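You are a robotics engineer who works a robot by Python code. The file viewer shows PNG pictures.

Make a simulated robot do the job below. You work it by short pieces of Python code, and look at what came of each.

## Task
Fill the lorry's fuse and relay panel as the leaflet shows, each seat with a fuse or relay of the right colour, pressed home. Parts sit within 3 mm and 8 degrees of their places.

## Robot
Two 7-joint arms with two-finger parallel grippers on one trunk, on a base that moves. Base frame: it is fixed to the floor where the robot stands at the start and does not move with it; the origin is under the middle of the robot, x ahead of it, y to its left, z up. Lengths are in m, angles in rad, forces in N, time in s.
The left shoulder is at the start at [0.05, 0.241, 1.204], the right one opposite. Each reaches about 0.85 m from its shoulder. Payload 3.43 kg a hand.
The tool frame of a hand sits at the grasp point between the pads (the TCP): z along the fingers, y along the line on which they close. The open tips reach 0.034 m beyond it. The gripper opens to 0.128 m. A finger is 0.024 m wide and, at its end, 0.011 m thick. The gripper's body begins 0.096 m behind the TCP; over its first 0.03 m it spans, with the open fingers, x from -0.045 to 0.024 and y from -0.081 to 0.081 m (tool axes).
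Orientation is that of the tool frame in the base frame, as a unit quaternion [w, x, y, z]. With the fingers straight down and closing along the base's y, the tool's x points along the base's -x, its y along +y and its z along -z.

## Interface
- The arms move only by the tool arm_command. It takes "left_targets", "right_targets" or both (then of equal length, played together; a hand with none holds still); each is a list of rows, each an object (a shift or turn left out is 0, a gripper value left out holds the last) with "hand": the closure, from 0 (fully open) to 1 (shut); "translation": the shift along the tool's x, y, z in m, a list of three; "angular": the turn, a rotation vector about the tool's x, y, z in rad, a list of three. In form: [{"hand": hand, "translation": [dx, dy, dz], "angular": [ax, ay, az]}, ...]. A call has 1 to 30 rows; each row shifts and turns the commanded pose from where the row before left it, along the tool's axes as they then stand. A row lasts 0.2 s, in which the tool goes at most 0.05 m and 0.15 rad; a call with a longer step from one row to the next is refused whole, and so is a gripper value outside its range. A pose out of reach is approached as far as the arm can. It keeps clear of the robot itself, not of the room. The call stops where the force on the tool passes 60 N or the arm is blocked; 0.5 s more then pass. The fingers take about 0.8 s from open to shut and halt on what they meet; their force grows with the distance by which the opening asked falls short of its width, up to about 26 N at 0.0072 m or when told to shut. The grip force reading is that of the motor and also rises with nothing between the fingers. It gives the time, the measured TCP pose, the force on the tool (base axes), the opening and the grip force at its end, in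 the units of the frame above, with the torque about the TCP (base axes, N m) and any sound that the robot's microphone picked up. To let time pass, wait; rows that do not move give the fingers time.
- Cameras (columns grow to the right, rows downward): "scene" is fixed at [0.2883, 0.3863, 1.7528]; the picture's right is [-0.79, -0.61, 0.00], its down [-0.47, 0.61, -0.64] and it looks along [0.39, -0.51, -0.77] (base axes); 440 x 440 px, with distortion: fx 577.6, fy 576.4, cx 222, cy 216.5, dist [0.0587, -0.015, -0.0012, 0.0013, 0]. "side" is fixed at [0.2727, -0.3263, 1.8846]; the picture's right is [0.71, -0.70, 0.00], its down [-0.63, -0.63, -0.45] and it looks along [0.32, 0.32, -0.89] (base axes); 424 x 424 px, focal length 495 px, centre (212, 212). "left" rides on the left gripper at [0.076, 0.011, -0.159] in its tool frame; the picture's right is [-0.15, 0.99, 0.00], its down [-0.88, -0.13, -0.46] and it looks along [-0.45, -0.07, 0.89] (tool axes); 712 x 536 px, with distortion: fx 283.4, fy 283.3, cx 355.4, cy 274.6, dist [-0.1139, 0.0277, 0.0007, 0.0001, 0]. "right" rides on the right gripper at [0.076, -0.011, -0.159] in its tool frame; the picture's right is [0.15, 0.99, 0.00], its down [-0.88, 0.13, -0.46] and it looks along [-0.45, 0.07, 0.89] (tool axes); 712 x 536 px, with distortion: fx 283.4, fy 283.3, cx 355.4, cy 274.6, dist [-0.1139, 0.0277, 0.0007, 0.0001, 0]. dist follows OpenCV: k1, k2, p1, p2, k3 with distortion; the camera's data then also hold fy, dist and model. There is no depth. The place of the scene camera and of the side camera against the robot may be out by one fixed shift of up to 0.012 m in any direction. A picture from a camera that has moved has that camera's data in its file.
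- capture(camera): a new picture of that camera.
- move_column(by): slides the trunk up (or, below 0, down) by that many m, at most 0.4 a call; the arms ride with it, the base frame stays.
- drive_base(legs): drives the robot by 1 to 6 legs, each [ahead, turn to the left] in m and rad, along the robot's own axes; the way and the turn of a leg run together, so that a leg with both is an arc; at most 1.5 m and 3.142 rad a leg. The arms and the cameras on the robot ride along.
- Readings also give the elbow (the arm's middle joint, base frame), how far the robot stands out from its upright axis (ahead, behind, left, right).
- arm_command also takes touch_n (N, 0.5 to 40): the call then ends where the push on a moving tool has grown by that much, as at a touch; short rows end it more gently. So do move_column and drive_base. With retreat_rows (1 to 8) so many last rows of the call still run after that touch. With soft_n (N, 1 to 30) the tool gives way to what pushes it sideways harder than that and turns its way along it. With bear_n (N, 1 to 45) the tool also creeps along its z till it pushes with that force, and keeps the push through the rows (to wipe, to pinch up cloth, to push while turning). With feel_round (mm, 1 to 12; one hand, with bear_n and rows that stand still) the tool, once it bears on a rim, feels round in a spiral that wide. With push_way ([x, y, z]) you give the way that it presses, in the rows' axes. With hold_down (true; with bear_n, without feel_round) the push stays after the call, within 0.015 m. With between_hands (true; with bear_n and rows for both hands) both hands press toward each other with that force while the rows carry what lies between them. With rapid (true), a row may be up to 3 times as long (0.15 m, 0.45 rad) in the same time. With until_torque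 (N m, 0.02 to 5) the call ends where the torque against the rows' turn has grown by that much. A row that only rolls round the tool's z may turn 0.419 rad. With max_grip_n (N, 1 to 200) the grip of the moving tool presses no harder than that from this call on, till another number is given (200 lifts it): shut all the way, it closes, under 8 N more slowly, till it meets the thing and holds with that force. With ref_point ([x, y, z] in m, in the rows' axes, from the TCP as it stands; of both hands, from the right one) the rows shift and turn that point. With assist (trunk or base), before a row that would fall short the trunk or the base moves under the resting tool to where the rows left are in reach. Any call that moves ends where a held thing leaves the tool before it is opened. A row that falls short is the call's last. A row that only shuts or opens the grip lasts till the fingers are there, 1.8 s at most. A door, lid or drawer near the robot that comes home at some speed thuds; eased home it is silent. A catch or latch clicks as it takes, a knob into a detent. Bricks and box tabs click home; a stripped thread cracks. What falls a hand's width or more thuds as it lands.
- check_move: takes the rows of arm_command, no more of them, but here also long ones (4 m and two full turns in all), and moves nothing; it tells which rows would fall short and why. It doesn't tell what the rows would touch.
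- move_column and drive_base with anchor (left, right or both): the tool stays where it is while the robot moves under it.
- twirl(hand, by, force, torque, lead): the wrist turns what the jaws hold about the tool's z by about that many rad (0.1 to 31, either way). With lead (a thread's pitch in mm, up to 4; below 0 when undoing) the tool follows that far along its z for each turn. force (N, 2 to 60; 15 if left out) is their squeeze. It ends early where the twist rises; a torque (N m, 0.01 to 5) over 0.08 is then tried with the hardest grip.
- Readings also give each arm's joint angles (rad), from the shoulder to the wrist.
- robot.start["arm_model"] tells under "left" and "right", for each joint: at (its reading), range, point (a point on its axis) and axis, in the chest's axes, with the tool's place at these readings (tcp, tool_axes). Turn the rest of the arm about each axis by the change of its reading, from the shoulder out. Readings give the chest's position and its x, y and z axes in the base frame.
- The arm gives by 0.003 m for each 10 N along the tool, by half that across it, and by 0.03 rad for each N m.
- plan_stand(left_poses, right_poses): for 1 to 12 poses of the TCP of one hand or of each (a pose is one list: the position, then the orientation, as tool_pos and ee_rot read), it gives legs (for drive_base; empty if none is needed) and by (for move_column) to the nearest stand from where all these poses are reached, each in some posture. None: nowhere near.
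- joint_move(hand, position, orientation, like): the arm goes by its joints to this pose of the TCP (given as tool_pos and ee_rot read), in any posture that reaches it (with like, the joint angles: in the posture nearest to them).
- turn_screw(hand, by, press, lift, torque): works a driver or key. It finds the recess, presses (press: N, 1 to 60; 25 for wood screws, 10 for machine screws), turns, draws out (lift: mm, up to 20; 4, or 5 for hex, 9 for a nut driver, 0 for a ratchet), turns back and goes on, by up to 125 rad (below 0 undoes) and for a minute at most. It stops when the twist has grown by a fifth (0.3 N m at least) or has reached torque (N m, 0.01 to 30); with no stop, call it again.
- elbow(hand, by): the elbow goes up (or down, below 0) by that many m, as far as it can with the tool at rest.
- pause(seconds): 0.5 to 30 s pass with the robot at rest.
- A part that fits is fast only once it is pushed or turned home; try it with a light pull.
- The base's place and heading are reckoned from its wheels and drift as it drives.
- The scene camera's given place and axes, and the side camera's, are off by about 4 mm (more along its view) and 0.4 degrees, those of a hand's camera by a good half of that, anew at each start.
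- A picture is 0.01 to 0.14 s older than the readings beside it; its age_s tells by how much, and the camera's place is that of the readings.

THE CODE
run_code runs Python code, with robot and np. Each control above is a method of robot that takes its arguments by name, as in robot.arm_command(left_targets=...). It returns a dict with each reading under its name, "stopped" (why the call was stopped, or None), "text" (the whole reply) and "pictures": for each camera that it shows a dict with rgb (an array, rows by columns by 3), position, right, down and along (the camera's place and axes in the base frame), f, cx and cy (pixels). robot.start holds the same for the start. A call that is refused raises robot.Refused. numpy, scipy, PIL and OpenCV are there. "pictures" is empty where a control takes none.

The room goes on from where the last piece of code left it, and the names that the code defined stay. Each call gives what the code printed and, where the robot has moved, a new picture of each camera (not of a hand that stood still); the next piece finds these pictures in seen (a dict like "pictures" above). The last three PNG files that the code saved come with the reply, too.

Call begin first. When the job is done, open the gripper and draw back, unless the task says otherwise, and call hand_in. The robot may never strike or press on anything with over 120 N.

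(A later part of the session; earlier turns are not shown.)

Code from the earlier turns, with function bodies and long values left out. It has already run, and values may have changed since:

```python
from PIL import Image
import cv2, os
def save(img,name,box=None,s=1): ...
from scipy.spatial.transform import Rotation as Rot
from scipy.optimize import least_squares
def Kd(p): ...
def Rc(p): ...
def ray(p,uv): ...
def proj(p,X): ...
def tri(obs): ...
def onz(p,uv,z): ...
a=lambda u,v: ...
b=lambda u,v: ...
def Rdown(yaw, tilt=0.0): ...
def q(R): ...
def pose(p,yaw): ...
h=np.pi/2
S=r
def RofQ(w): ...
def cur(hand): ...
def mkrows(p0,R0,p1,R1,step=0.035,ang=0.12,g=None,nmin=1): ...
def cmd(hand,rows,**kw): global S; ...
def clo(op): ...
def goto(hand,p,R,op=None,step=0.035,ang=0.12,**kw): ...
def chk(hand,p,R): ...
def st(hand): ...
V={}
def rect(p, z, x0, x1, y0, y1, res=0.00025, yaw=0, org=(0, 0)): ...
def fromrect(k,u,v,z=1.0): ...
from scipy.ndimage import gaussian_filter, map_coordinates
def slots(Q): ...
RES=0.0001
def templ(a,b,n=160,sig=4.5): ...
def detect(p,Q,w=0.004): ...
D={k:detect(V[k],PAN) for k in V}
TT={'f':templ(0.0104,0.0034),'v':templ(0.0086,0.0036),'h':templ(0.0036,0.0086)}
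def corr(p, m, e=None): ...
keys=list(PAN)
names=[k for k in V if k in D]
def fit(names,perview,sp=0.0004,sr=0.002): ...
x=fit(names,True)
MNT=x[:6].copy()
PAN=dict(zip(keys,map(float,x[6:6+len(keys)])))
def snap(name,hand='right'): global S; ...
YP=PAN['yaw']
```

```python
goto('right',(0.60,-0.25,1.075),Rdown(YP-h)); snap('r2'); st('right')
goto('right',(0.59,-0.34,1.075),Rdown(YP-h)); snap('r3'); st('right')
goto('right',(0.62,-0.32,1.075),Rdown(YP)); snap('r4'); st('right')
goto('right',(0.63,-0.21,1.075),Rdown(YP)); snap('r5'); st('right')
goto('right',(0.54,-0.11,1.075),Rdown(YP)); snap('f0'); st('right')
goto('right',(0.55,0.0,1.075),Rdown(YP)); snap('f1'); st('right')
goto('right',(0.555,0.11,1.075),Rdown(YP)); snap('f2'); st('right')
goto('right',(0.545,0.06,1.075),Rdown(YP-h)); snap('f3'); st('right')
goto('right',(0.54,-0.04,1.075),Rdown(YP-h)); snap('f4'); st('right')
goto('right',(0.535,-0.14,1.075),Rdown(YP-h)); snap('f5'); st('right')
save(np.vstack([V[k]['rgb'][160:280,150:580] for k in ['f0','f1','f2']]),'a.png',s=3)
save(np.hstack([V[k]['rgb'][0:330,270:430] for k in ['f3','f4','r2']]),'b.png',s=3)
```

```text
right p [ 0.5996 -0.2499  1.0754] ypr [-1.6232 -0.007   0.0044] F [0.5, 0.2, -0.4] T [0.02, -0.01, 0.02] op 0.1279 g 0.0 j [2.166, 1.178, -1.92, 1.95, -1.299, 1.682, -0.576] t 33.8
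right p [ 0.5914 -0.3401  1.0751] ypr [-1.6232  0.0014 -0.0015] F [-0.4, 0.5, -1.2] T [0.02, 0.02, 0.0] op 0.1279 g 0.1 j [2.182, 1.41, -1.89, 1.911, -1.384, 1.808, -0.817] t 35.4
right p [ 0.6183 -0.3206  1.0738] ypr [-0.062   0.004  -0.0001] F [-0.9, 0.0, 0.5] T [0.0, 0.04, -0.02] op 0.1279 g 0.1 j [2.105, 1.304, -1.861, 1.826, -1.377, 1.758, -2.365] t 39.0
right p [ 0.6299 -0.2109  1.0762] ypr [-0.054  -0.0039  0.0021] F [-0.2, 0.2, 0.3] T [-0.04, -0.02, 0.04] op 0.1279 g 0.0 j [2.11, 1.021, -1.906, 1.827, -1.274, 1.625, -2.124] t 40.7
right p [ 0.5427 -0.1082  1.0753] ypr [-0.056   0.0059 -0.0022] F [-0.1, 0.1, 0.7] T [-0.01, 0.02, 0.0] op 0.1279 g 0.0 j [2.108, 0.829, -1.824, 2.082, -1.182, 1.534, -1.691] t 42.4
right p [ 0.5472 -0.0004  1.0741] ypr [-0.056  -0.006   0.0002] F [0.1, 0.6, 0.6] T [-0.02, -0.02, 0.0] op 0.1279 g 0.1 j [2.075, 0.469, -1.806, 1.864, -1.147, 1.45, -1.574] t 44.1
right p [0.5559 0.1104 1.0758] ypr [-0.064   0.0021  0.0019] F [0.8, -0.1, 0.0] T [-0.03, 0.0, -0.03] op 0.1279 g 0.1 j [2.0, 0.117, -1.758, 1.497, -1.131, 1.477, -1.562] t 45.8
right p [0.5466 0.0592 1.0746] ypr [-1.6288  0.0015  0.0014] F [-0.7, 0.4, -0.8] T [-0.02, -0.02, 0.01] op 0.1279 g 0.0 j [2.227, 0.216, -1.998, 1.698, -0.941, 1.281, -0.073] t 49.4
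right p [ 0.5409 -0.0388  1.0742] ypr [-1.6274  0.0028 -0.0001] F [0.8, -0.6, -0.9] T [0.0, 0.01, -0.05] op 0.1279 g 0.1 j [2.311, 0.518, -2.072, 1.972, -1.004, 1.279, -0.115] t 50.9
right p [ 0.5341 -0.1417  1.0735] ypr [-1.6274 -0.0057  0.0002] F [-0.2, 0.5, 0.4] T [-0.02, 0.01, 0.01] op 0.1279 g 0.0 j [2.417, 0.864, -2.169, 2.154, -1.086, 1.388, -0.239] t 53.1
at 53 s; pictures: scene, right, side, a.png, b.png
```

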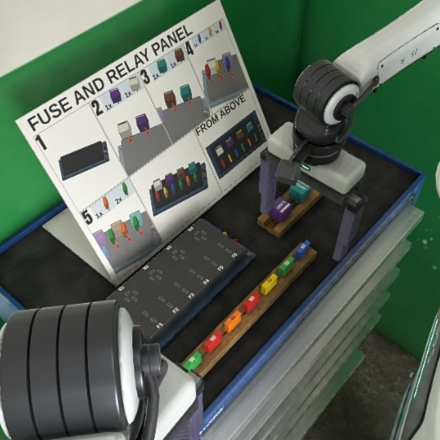

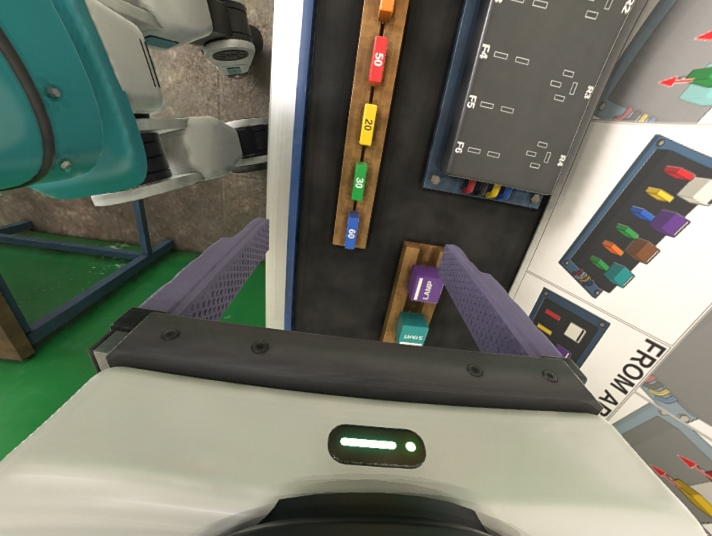

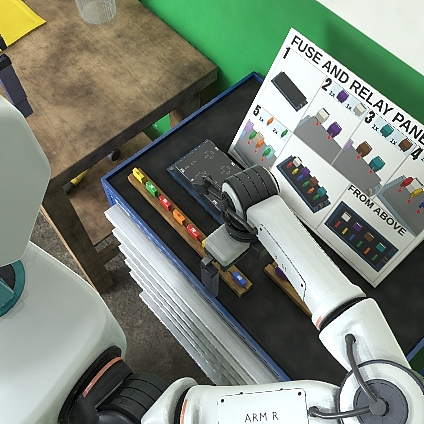

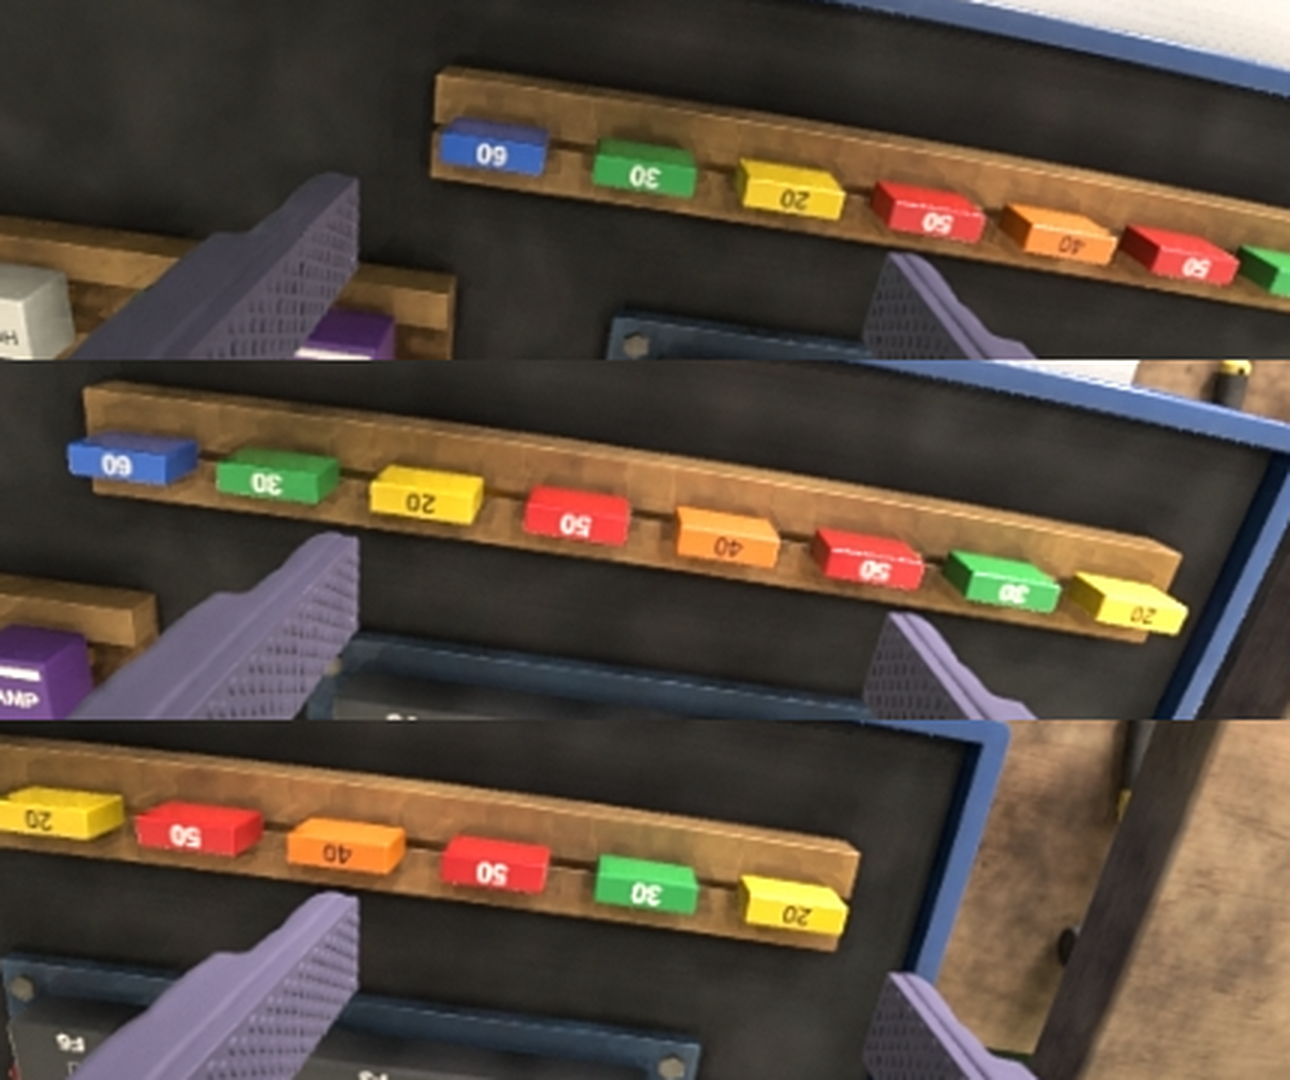

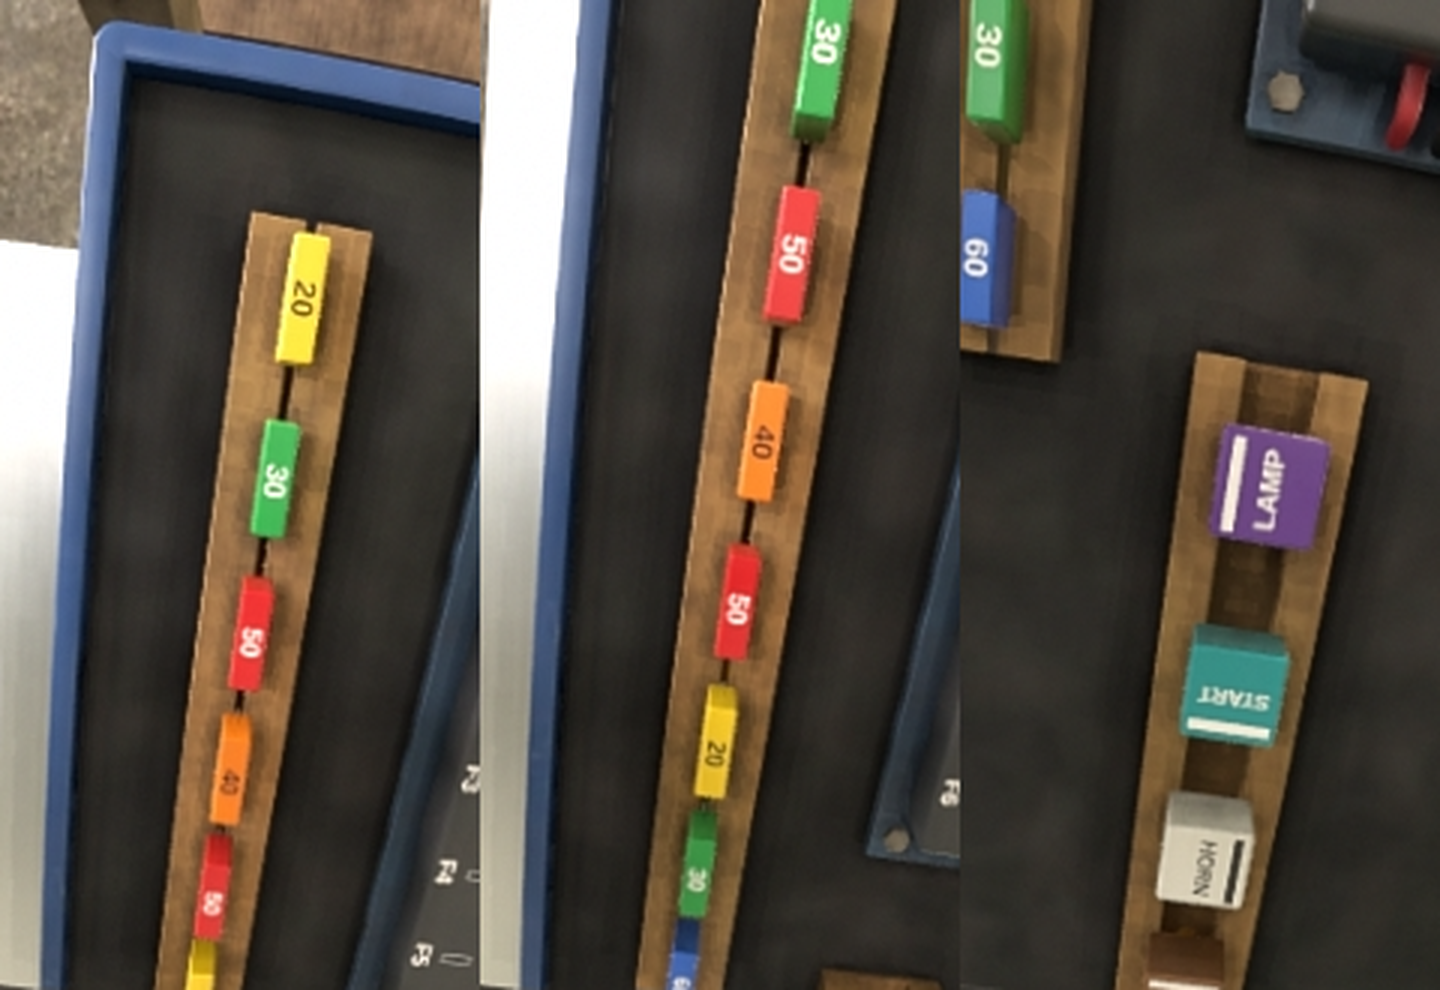

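```python
import itertools
CN=np.array(list(itertools.product([-.5,.5],[-.5,.5],[-1.,0.])))  # origin: middle of the top face
ED=[(i,j) for i in range(8) for j in range(i+1,8) if np.sum(CN[i]!=CN[j])==1]
def edgeinfo(c,R,dim,campos):
    loc=R.inv().apply(campos-c); out=[]
    for i,j in ED:
        ax=[a for a in range(3) if CN[i][a]==CN[j][a]]
        vis=[]
        for a in ax:
            v=CN[i][a]*dim[a]; sgn=(1 if CN[i][a]>0 else -1) if a<2 else (1 if CN[i][a]==0 else -1)
            vis.append((loc[a]-v)*sgn>0)
        out.append((i,j,sum(vis)))
    return out
OPENMASK=np.ones((536,712),np.uint8)
cv2.fillPoly(OPENMASK,[np.array([(274,214),(255,214),(205,240),(120,305),(0,305),(0,536),(712,536),(712,350),(560,350),(495,270),(458,240),(440,240),(434,272),(462,344),(222,317),(274,256)])],0)
def samples(p,c,R,dim,w=2.5,mask=None,n=10,ok=None,inner=False):
    img=p.get('fl')
    if img is None: img=p['fl']=np.stack([gaussian_filter(p['rgb'][...,k].astype(float),0.5) for k in range(3)],-1)
    out=[]; ts=np.arange(-w,w+0.01,0.1)
    for i,j,v in edgeinfo(c,R,dim,p['position']):
        if v==0 or (v==2 and not inner): continue
        for t in np.linspace(0.15,0.85,n):
            u=CN[i]*(1-t)+CN[j]*t
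            if ok is not None and not ok(u): continue
            a=proj(p,c+R.apply(u*dim)); b=proj(p,c+R.apply((u+(CN[j]-CN[i])*0.02)*dim))
            d=(b-a)/np.linalg.norm(b-a); nrm=np.array([-d[1],d[0]])
            if not(5<a[0]<706 and 5<a[1]<530): continue
            if mask is not None and not mask[int(a[1]+.5),int(a[0]+.5)]: continue
            pts=a+ts[:,None]*nrm
            prof=np.mean([np.stack([map_coordinates(img[...,k],[pts[:,1]+s*d[1],pts[:,0]+s*d[0]],order=1) for k in range(3)],1) for s in(-.7,0,.7)],0)
            g=np.linalg.norm(gaussian_filter(prof,(4,0),order=(1,0),mode='nearest'),axis=1)*10
            k=g.argmax()
            if k<2 or k>len(ts)-3 or g[k]<8: continue
            out.append((u,pts[k],nrm,g[k]))
    return out
def fitbox(views,x0,free,its=(3.5,2.5,1.8),mask=OPENMASK,ok=None,prior=None,inner=False,n=8):
    # x: cx cy cz yaw pitch roll L W H
    x=np.array(x0,float); free=list(free)
    RR=lambda x:Rot.from_euler('ZYX',x[3:6])
    for w in its:
        SS=[(p,samples(p,x[:3],RR(x),x[6:],w,mask,n,ok,inner)) for p in views]
        SS=[(p,np.array([s[0] for s in ss]),np.array([s[1] for s in ss]),np.array([s[2] for s in ss])) for p,ss in SS if ss]
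        def res(f):
            y=x.copy(); y[free]=f; R=RR(y)
            r=[((proj(p,y[:3]+R.apply(U*y[6:]))-A)*N).sum(1) for p,U,A,N in SS]
            if prior is not None: r.append(np.array([(y[k]-x0[k])/sd*0.3 for k,sd in prior.items()]))
            return np.concatenate(r)
        s=least_squares(res,x[free],x_scale=0.001,loss='cauchy',f_scale=0.4); x[free]=s.x
    return x,float(np.median(np.abs(s.fun))),len(s.fun)
def overlay(p,x,half=35,s=6):
    R=Rot.from_euler('ZYX',x[3:6]); c=proj(p,x[:3]+R.apply([0,0,-x[8]/2])); u0,v0=int(c[0])-half,int(c[1])-half
    im=np.array(Image.fromarray(p['rgb']).crop((u0,v0,u0+2*half,v0+2*half)).resize((2*half*s,2*half*s),Image.BICUBIC))
    for i,j,v in edgeinfo(x[:3],R,x[6:],p['position']):
        if v:
            a,b=[(proj(p,x[:3]+R.apply(CN[k]*x[6:]))-[u0,v0]+.5)*s-.5 for k in(i,j)]
            cv2.line(im,tuple(int(t*16) for t in a),tuple(int(t*16) for t in b),(0,255,255),1,cv2.LINE_AA,4)
    return im
REL={}
rv=[V['r%d'%i] for i in range(6)]
ims=[]
for i,nm in enumerate(['purple','teal','white','brown']):
    uv=[(415,405),(688,420),(945,468),(1180,503)][i]
    c=onz(V['r1'],(260+(uv[0]+.5)/4-.5,130+(uv[1]+.5)/4-.5),1.0)
    xx,e,n=fitbox(rv,[*c,YP,0,0,0.028,0.028,0.025],[0,1,2,3,6,7,8],its=(4,3,2,1.8)); REL[nm]=xx; print(nm,xx,e,n)
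    ims.append(np.hstack([overlay(p,xx,28,4) for p in rv]))
save(np.vstack(ims),'a.png')
```

```text
purple [ 0.6064 -0.1938  1.0014 -0.0734  0.      0.      0.0309  0.0272  0.0277] 0.42966611113800746 243
teal [ 0.6049 -0.2509  1.0012 -0.0502  0.      0.      0.0272  0.0247  0.0242] 0.4265551036368037 280
white [ 0.6014 -0.3106  1.     -0.0595  0.      0.      0.0276  0.0276  0.0255] 0.281487870220208 279
brown [ 0.5985 -0.3691  0.9997 -0.0471  0.      0.      0.0271  0.0274  0.0262] 0.35088107120532586 213
at 53 s; pictures: a.png
```

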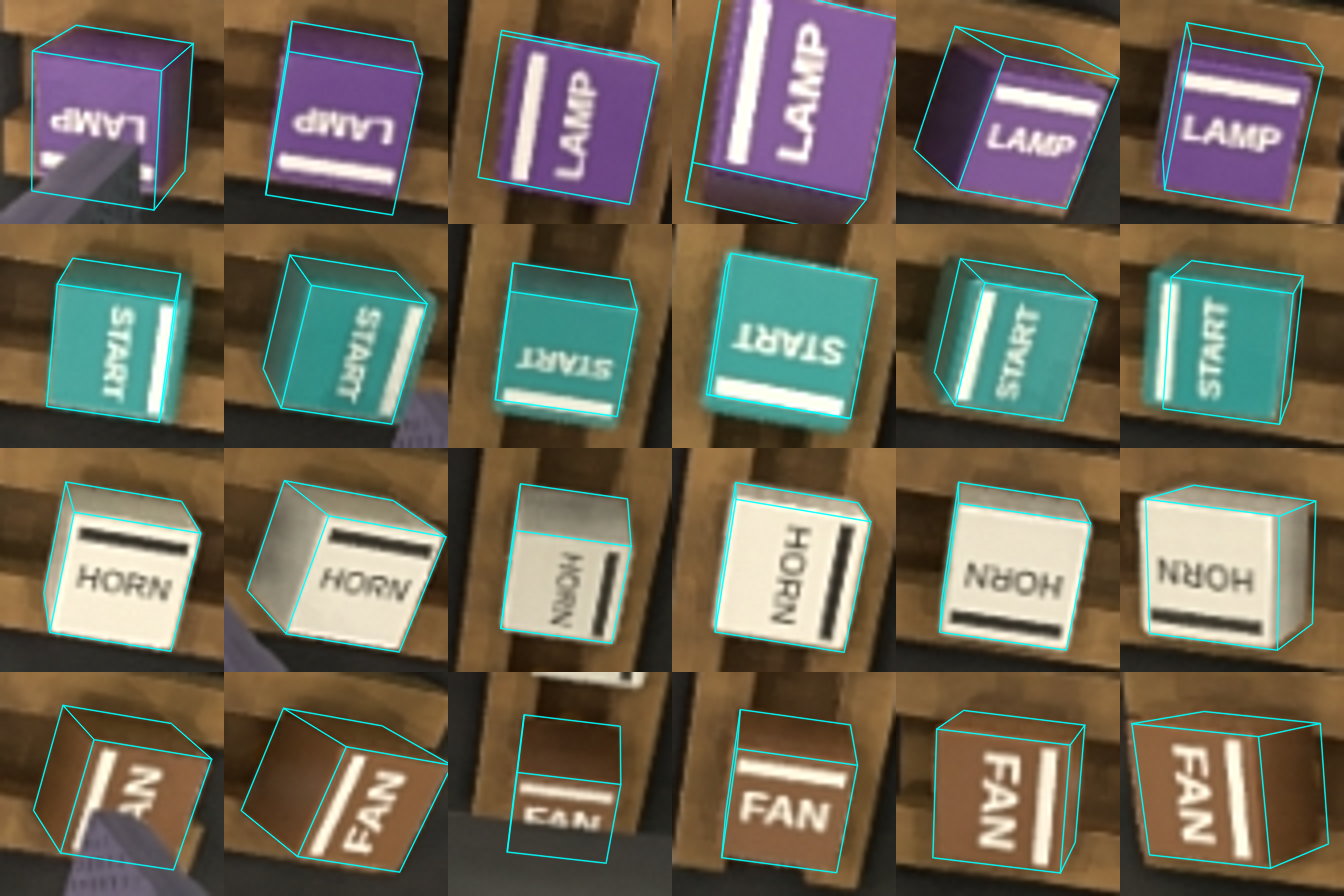

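```python
ims=[]
for i,nm in enumerate(['purple','teal','white','brown']):
    c=REL['white'][:3]+Rot.from_euler('z',YP).apply([0,(2-i)*0.0585,0])
    xx,e,n=fitbox(rv,[*c,YP,0,0,0.0277,0.0277,0.025],[0,1,2,3],its=(1.5,1.5,1.2)); REL[nm]=xx; print(nm,xx,e,n)
    ims.append(np.hstack([overlay(p,xx,28,4) for p in rv]))
save(np.vstack(ims),'a.png')
FUS=[]; fv=[V['f%d'%i] for i in range(6)]+[V['p0'],V['p1'],V['p2']]; ims=[]
uvs=[(118,464),(268,482),(420,501),(576,523),(730,545),(876,569),(1014,592),(1143,613)]
for i,uv in enumerate(uvs):
    c=onz(V['f1'],(150+(uv[0]+.5)/3-.5,160+(uv[1]-360+.5)/3-.5),0.996)
    xx,e,n=fitbox(fv,[*c,YP-h,0,0,0.029,0.009,0.021],[0,1,2,3,6,7,8],its=(3,2,1.5,1.5)); FUS.append(xx); print(i,xx,e,n)
    ims.append(np.hstack([overlay(p,xx,28,3) for p in fv[:6]]))
save(np.vstack(ims),'b.png')
# tool pose from the camera's pose
CM=np.array([[0.1455,0.9893,0.0],[-0.8803,0.1295,-0.4563],[-0.4514,0.0664,0.8898]])
raw=[robot.capture(camera='right')['pictures']['right'] for _ in range(2)]; print(raw[0]['position'],raw[1]['position'])
CT=np.mean([V[k]['tR'].inv().apply(V[k]['position']-V[k]['tp']) for k in V],0)
CR=Rot.from_matrix([V[k]['tR'].as_matrix().T@Rc(V[k]).T for k in V]).mean()
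print(CT,CR.as_matrix().T)
def toolcam(p):
    n=dict(p); n['position']=CT.copy(); n['right'],n['down'],n['along']=CR.as_matrix().T; return n
def toolpose(p):
    R=Rot.from_matrix(Rc(p).T)*CR.inv(); return p['position']-R.apply(CT),R
pt=toolcam(V['f5']); im=np.array(Image.fromarray(pt['rgb']).crop((230,190,490,300)).resize((1300,550),Image.BICUBIC))
for sx in(-1,1):
  for sy in(-1,1):
    for yy in (0.064,0.075):
      u=(proj(pt,[sx*0.012,sy*yy,0.034])-[230,190]+.5)*5; cv2.circle(im,(int(u[0]),int(u[1])),3,(255,0,0),-1)
save(im,'c.png')
```

```text
purple [ 0.6081 -0.1939  1.0007 -0.0621  0.      0.      0.0277  0.0277  0.025 ] 0.3367903872672782 271
teal [ 0.6047 -0.2524  1.0007 -0.0697  0.      0.      0.0277  0.0277  0.025 ] 0.2986074318024396 283
white [ 0.6013 -0.3106  0.9999 -0.057   0.      0.      0.0277  0.0277  0.025 ] 0.21304431585029995 279
brown [ 0.5983 -0.3692  0.9992 -0.054   0.      0.      0.0277  0.0277  0.025 ] 0.3307550648913088 203
0 [ 0.5307 -0.1465  0.9977 -1.6215  0.      0.      0.0286  0.0083  0.0206] 0.48780838417804523 340
1 [ 0.5331 -0.1027  0.9974 -1.6169  0.      0.      0.0287  0.0084  0.0212] 0.4257154150400275 374
2 [ 0.5356 -0.0587  0.9976 -1.6143  0.      0.      0.0284  0.0084  0.0223] 0.5261894427590581 409
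3 [ 0.538  -0.0146  0.9972 -1.6391  0.      0.      0.0291  0.0086  0.0202] 0.39897377553303603 430
4 [ 0.5406  0.0299  0.9975 -1.6144  0.      0.      0.0281  0.0083  0.0224] 0.5048518617024584 397
5 [ 0.5427  0.074   0.9956 -1.6272  0.      0.      0.0283  0.0085  0.0199] 0.5623757448770987 375
6 [ 0.5456  0.1182  0.9964 -1.6303  0.      0.      0.0279  0.0086  0.0243] 0.4816599499507543 352
7 [ 0.5481  0.1626  0.9968 -1.6267  0.      0.      0.0267  0.0087  0.0206] 0.3490664965367099 313
[ 0.5279 -0.0635  1.2335] [ 0.5279 -0.0635  1.2335]
[ 0.0764 -0.0114 -0.1596] [[ 0.1478  0.989   0.0029]
 [-0.8784  0.1326 -0.4592]
 [-0.4546  0.0653  0.8883]]
at 53 s; pictures: a.png, b.png, c.png
```

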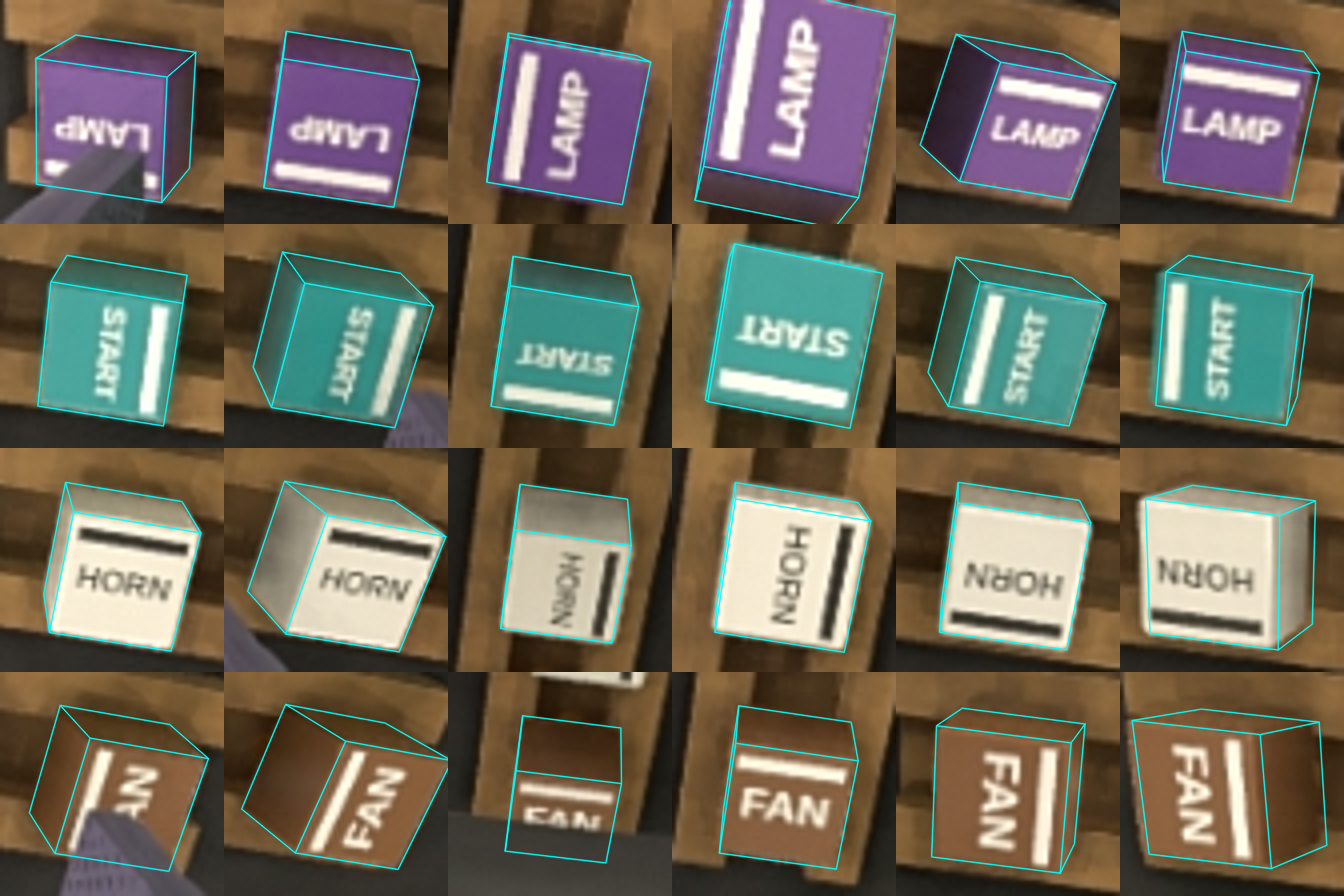

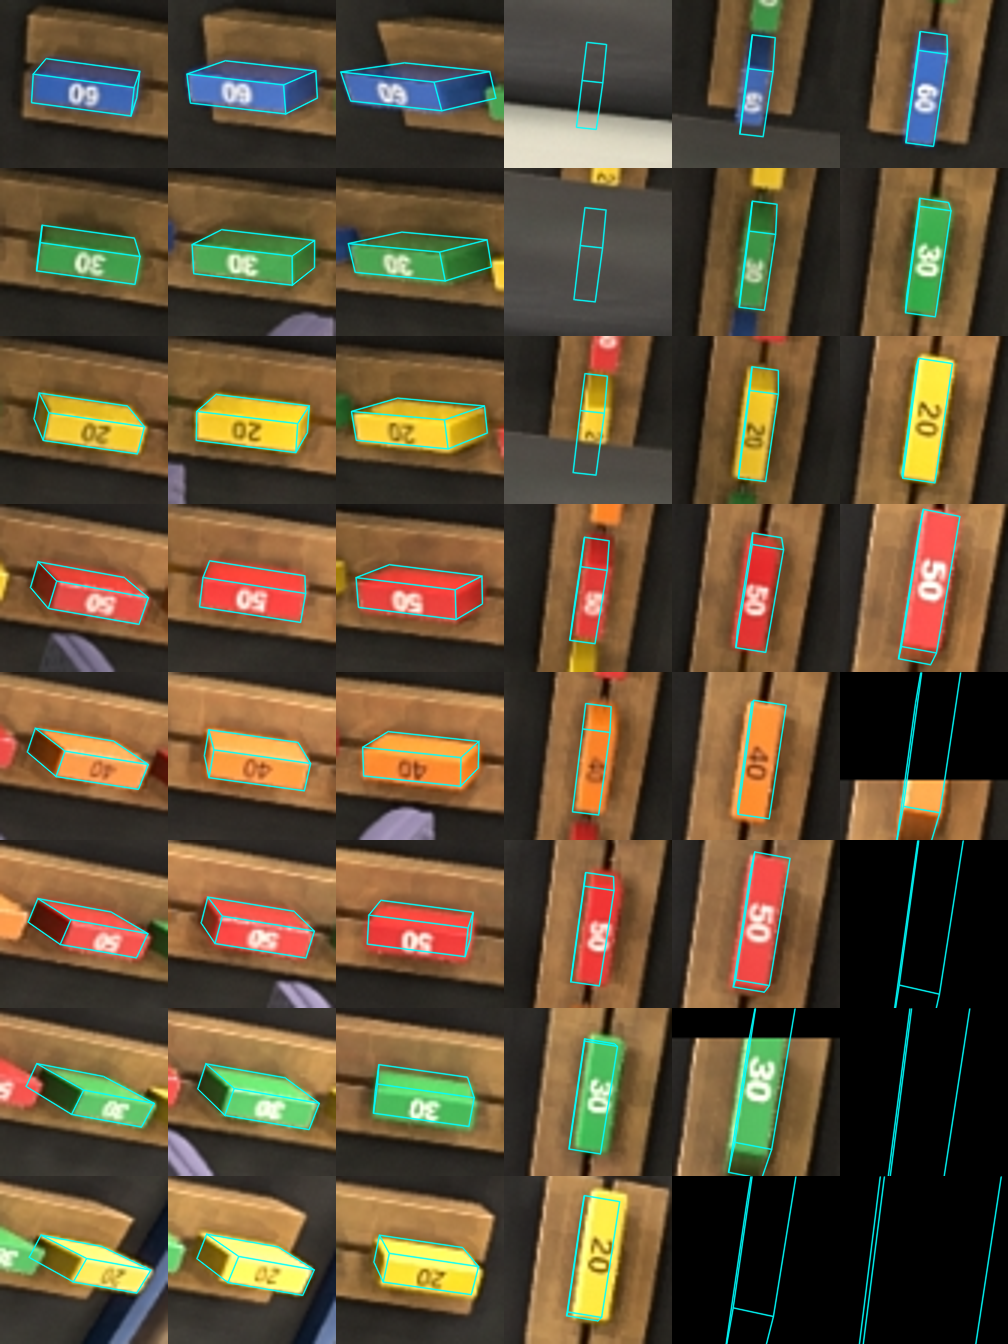

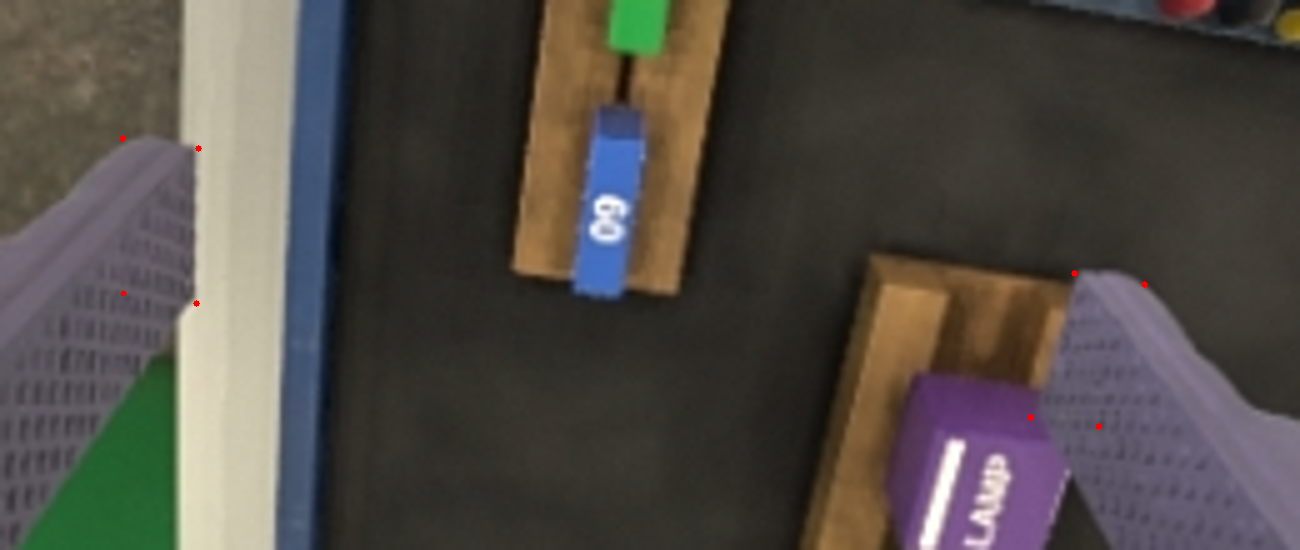

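```python
def rel(hand,dp,dR=None,op=None,step=0.02,R0=None,extra=0,**kw):
    # shift dp and turn dR (both base axes) from the commanded pose
    if R0 is None: R0=cur(hand)[1]
    R1=R0 if dR is None else dR*R0
    rows=mkrows(np.zeros(3),R0,np.asarray(dp,float),R1,step,0.12,None if op is None else clo(op))
    rows+=[{'translation':[0,0,0]}]*extra
    return cmd(hand,rows,**kw)
def ypr(R): return (R*Rot.from_quat([0,1,0,0]).inv()).as_euler('ZYX')
def wrap(a): return (a+np.pi)%(2*np.pi)-np.pi
def fingermask(op):
    m=np.ones((536,712),np.uint8); pt=toolcam(V['f5'])
    for sy in(-1,1):
        pts=np.array([[sx*0.0135,sy*(op/2+t),z] for sx in(-1,1) for t in(-0.0012,0.015) for z in(0.0355,-0.07)])
        cv2.fillConvexPoly(m,cv2.convexHull(proj(pt,pts).astype(np.int32)),0)
    cv2.fillPoly(m,[np.array([(0,295),(222,315),(462,342),(712,370),(712,536),(0,536)])],0)
    return m
def aim(x0,yaw,z,n=2,name='aim'):
    # centre the tool over the part as the camera sees it
    for it in range(n+1):
        p=snap(name); tp,tR=toolpose(p)
        xx,e,k=fitbox([p],x0,[0,1,3],its=(1.8,1.5,1.2),mask=fingermask(p['op']),n=14,prior={3:0.01})
        d=np.r_[xx[:2],z]-tp; dR=Rdown(yaw)*tR.inv()
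        print('part',xx[:4],round(e,2),k,'err mm',d*1000,'mrad',dR.as_rotvec()*1000)
        if it==n or (np.abs(d[:2]).max()<0.0004 and abs(d[2])<0.001 and dR.magnitude()<0.005): break
        rel('right',d,dR,R0=tR)
    return p,xx,d
goto('right',(0.58,-0.18,1.08),Rdown(YP-2.4))
goto('right',np.r_[REL['purple'][:2],1.05],Rdown(YP-np.pi+0.001),op=0.044); st('right')
p,xx,d=aim(REL['purple'],YP-np.pi,1.05)
save(overlay(p,xx,60,6),'a.png')
```

```text
right p [ 0.6096 -0.1958  1.0498] ypr [ 3.0776 -0.0001 -0.002 ] F [-0.7, -0.5, -0.5] T [0.05, 0.02, -0.02] op 0.0438 g 0.1 j [2.267, 0.974, -2.166, 1.934, -1.22, 1.45, 1.08] t 57.4
part [ 0.6084 -0.1953  1.0007 -0.07  ] 0.24 85 err mm [-1.4211  0.2627  0.5385] mrad [-0.148  -0.5636  2.6907]
part [ 0.6079 -0.1946  1.0007 -0.0665] 0.21 85 err mm [0.0879 0.1583 0.6061] mrad [-1.4192  0.2084  1.0372]
at 59 s; pictures: scene, right, side, a.png
```

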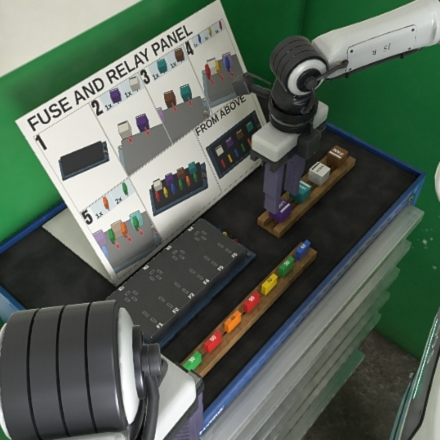

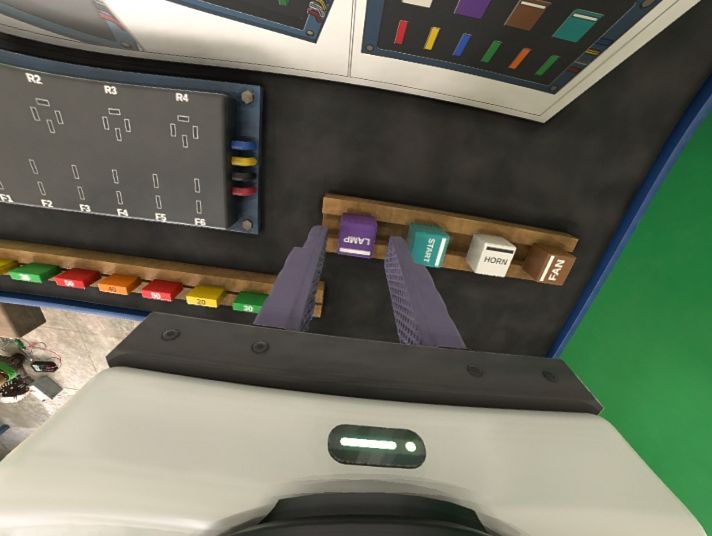

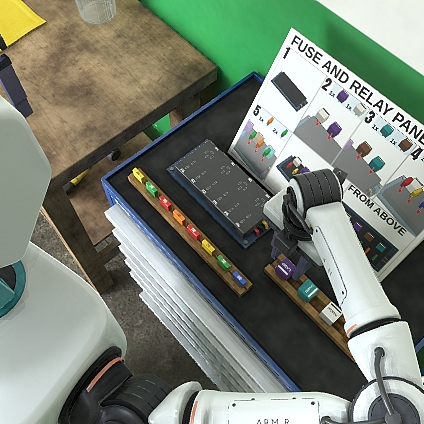

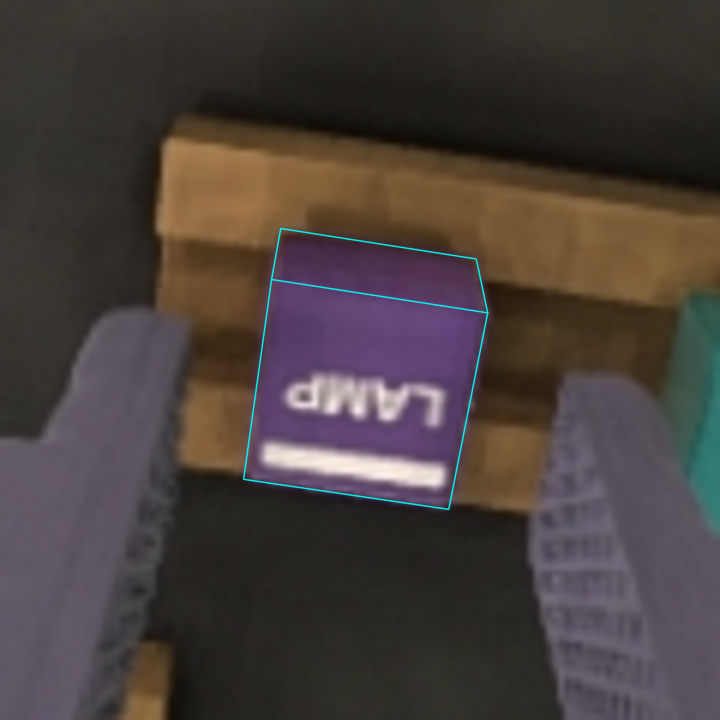

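```python
r=rel('right',[0,0,-0.0335],R0=toolpose(p)[1],step=0.01,touch_n=4); st('right')
p,xx,d=aim(xx,YP-np.pi,1.016,n=1)
a1=overlay(p,xx,50,6)
def grip(op): return cmd('right',[{'hand':clo(op)}])
grip(0.034); r=grip(0.0); print(r['text'])
p=snap('g'); st('right')
save(np.hstack([a1,overlay(p,xx,50,6)]),'a.png')
```

```text
right p [ 0.607  -0.1952  1.0151] ypr [3.0836 0.     0.    ] F [0.0, -0.3, 0.7] T [0.0, -0.02, -0.01] op 0.0438 g 0.0 j [2.204, 0.984, -2.189, 1.967, -1.285, 1.384, 1.103] t 60.7
part [ 0.6067 -0.1947  1.0007 -0.0682] 0.24 85 err mm [ 0.4115  0.3564 -0.8578] mrad [-0.2494 -0.5236  2.0761]
part [ 0.6068 -0.1953  1.0007 -0.0701] 0.17 85 err mm [ 0.2082 -0.3453  0.8179] mrad [ 5.9845  4.9741 -5.5405]
clock: 63.7
left_tool_pos: [0.4228, 0.3285, 1.2514]
left_ee_rot: [0.0, -0.001, 1.0, 0.002]
left_wrist_force: [0.4, -0.4, 0.5]
left_mean force: [0.16, 0.09, -0.01]
left_ft_torque: [-0.03, 0.0, -0.02]
left_opening: 0.128
left_gripper_force: 0.1
left_joint angles: [2.489, 0.955, -1.745, 1.827, -0.89, 1.983, -2.363]
left_elbow: [0.2185, 0.5077, 1.3555]
right_tool_pos: [0.6066, -0.1951, 1.0162]
right_ee_rot: [0.003, 1.0, -0.025, 0.003]
right_wrist_force: [0.1, -0.1, 0.4]
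right_mean force: [0.07, -0.3, -0.01]
right_ft_torque: [0.02, 0.02, 0.03]
right_opening: 0.0269
right_gripper_force: 25.4
right_joint angles: [2.203, 0.979, -2.189, 1.969, -1.293, 1.382, 1.103]
right_elbow: [0.4403, -0.44, 1.3029]
right joints allow a turn about the tool's z of: [1.92, -4.014]
trunk travel left (down, up): [-0.375, 0.026]
robot x, y, heading: [0.1483, -0.001, 0.198]
stands out: [0.515, 0.28, 0.549, 0.561]
chest position: [0.1435, 0.0003, 1.2012]
chest axes: [[0.9811, 0.1935, 0.0], [-0.1935, 0.9811, 0.0], [0.0, 0.0, 1.0]]
right p [ 0.6066 -0.195   1.0162] ypr [3.0916 0.0061 0.0058] F [-0.1, -1.0, 0.3] T [0.02, 0.03, -0.02] op 0.0269 g 26.3 j [2.203, 0.979, -2.189, 1.969, -1.293, 1.382, 1.103] t 64.2
at 64 s; pictures: scene, right, side, a.png
```

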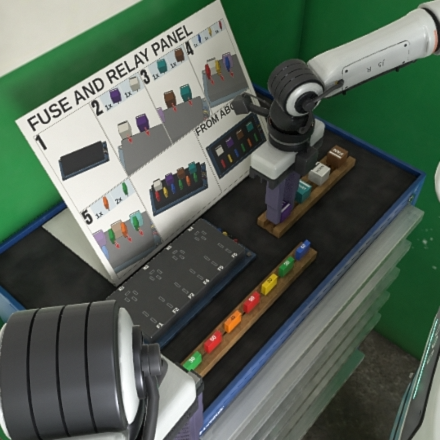

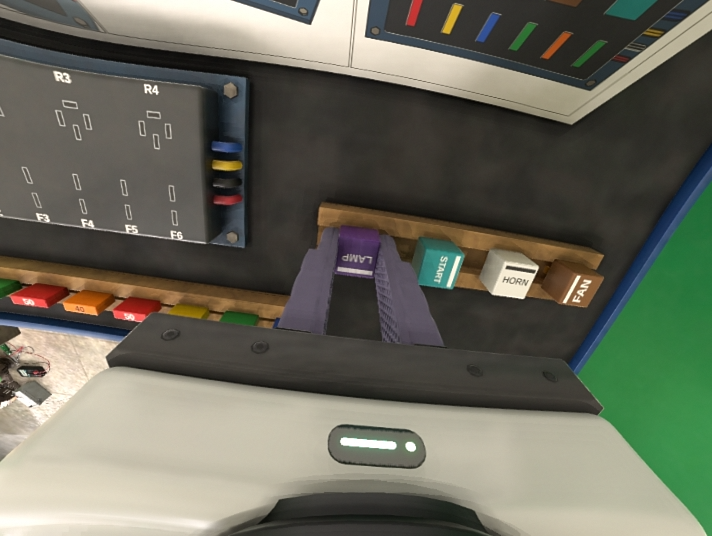

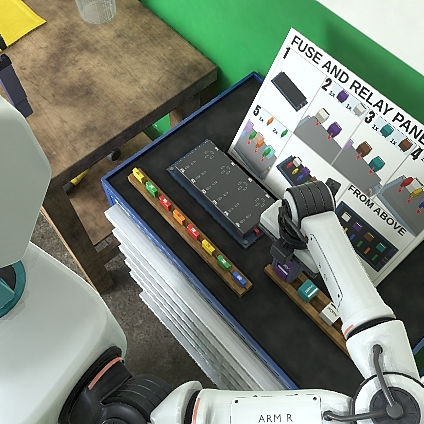

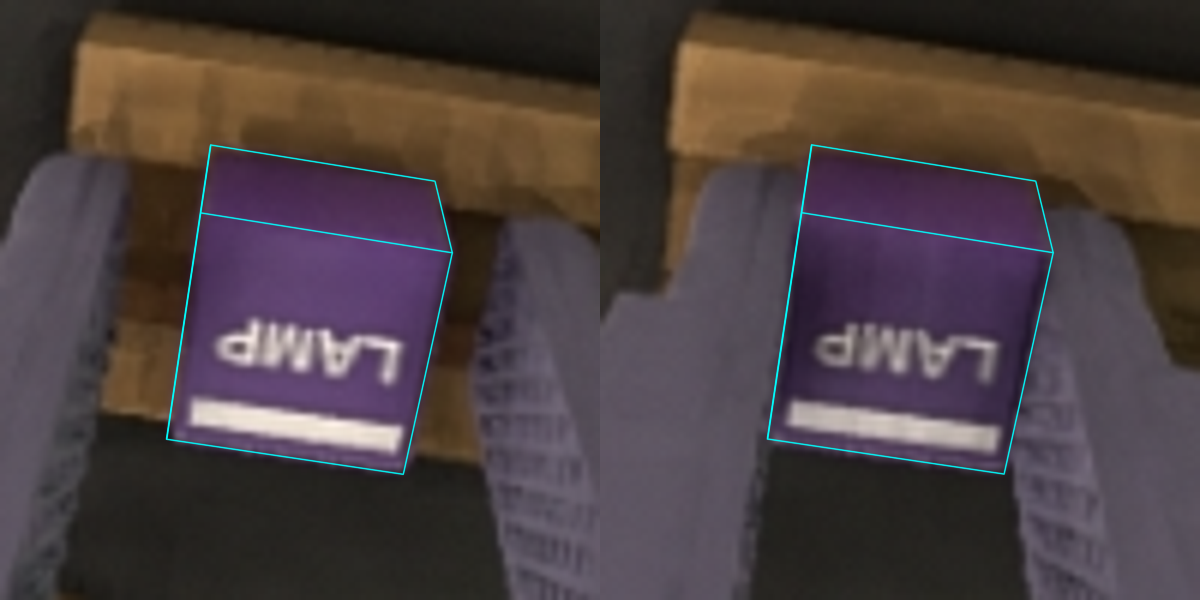

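```python
def inhand(p,xx):
    tp,tR=toolpose(p); R=Rot.from_euler('ZYX',xx[3:6])
    return tR.inv().apply(xx[:3]-tp), tR.inv()*R
def seat(kind,i):
    l=[PAN['xr'],(2.5-i)*PAN['pr'],0] if kind=='R' else [0,(3.5-i)*PAN['pf'],0]
    return np.array([PAN['x'],PAN['y'],PAN['z']])+Rot.from_euler('z',PAN['yaw']).apply(l)
def locate(p,skip=(),thr=0.7,verbose=True):
    # refine the camera's pose on the panel's slots
    X,_=slots(PAN); g=[d for d in detect(p,PAN,0.0025) if d[2]>thr and d[0] not in skip]
    idx=[d[0] for d in g]; uv=np.array([d[1] for d in g]); p=dict(p); p['tp']=toolpose(p)[0]
    def res(e): return np.r_[((proj(corr(p,np.zeros(6),e),X[idx])-uv)/0.15).ravel(),e[:3]/0.0015,e[3:]/0.0007]
    s=least_squares(res,np.zeros(6),x_scale=0.001,loss='soft_l1')
    if verbose: print('  slots',len(g),'rms px',round(0.15*np.sqrt(np.mean(s.fun[:-6]**2)),3),'corr',s.x*1000)
    return corr(p,np.zeros(6),s.x)
xg,e,k=fitbox([p],xx,[0,1,3],its=(1.5,1.2),mask=None,n=14,prior={3:0.01}); print(xg,e,k)
HP,HR=inhand(p,xg); print('in hand',HP,ypr(HR))
pg=p
rel('right',[0,0,0.02],R0=toolpose(p)[1],step=0.005); st('right')
rel('right',[0,0,0.05]); 
goto('right',(0.63,-0.08,1.09),Rdown(YP-h)); 
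s2=seat('R',2); print(s2)
goto('right',np.r_[s2[:2],1.09],Rdown(YP))
goto('right',np.r_[s2[:2],1.055],Rdown(YP)); 
p=locate(snap('h')); st('right')
def heldx(p,HP,HR,dim):
    tp,tR=toolpose(p); return np.r_[tp+tR.apply(HP),(tR*HR).as_euler('ZYX'),dim]
xh=heldx(p,HP,HR,xg[6:]); print(xh)
save(np.hstack([overlay(pg,xg,50,6),overlay(p,xh,50,6)]),'a.png')
```

```text
[ 0.6065 -0.1953  1.0007 -0.0619  0.      0.      0.0277  0.0277  0.025 ] 0.19593938692478613 70
in hand [-0.0001  0.0003  0.0146] [-3.131   0.0054 -0.0056]
right p [ 0.6081 -0.1937  1.0361] ypr [3.0916 0.0061 0.0058] F [0.4, 0.4, -0.3] T [-0.01, 0.02, -0.01] op 0.0269 g 25.9 j [2.232, 0.976, -2.161, 1.953, -1.257, 1.429, 1.093] t 65.5
[0.6852 0.04   0.9912]
  slots 15 rms px 0.068 corr [ 0.3401  0.4426 -2.3339 -1.3279  0.8456 -0.3572]
right p [0.6855 0.0403 1.0534] ypr [-0.054   0.0061  0.0038] F [-0.3, -0.1, -1.0] T [-0.01, 0.01, 0.01] op 0.0269 g 26.1 j [1.829, 0.241, -1.716, 1.19, -1.304, 1.59, -1.96] t 74.1
[0.687  0.0403 1.0392 3.0783 0.0011 0.0025 0.0277 0.0277 0.025 ]
at 74 s; pictures: scene, right, side, a.png
```

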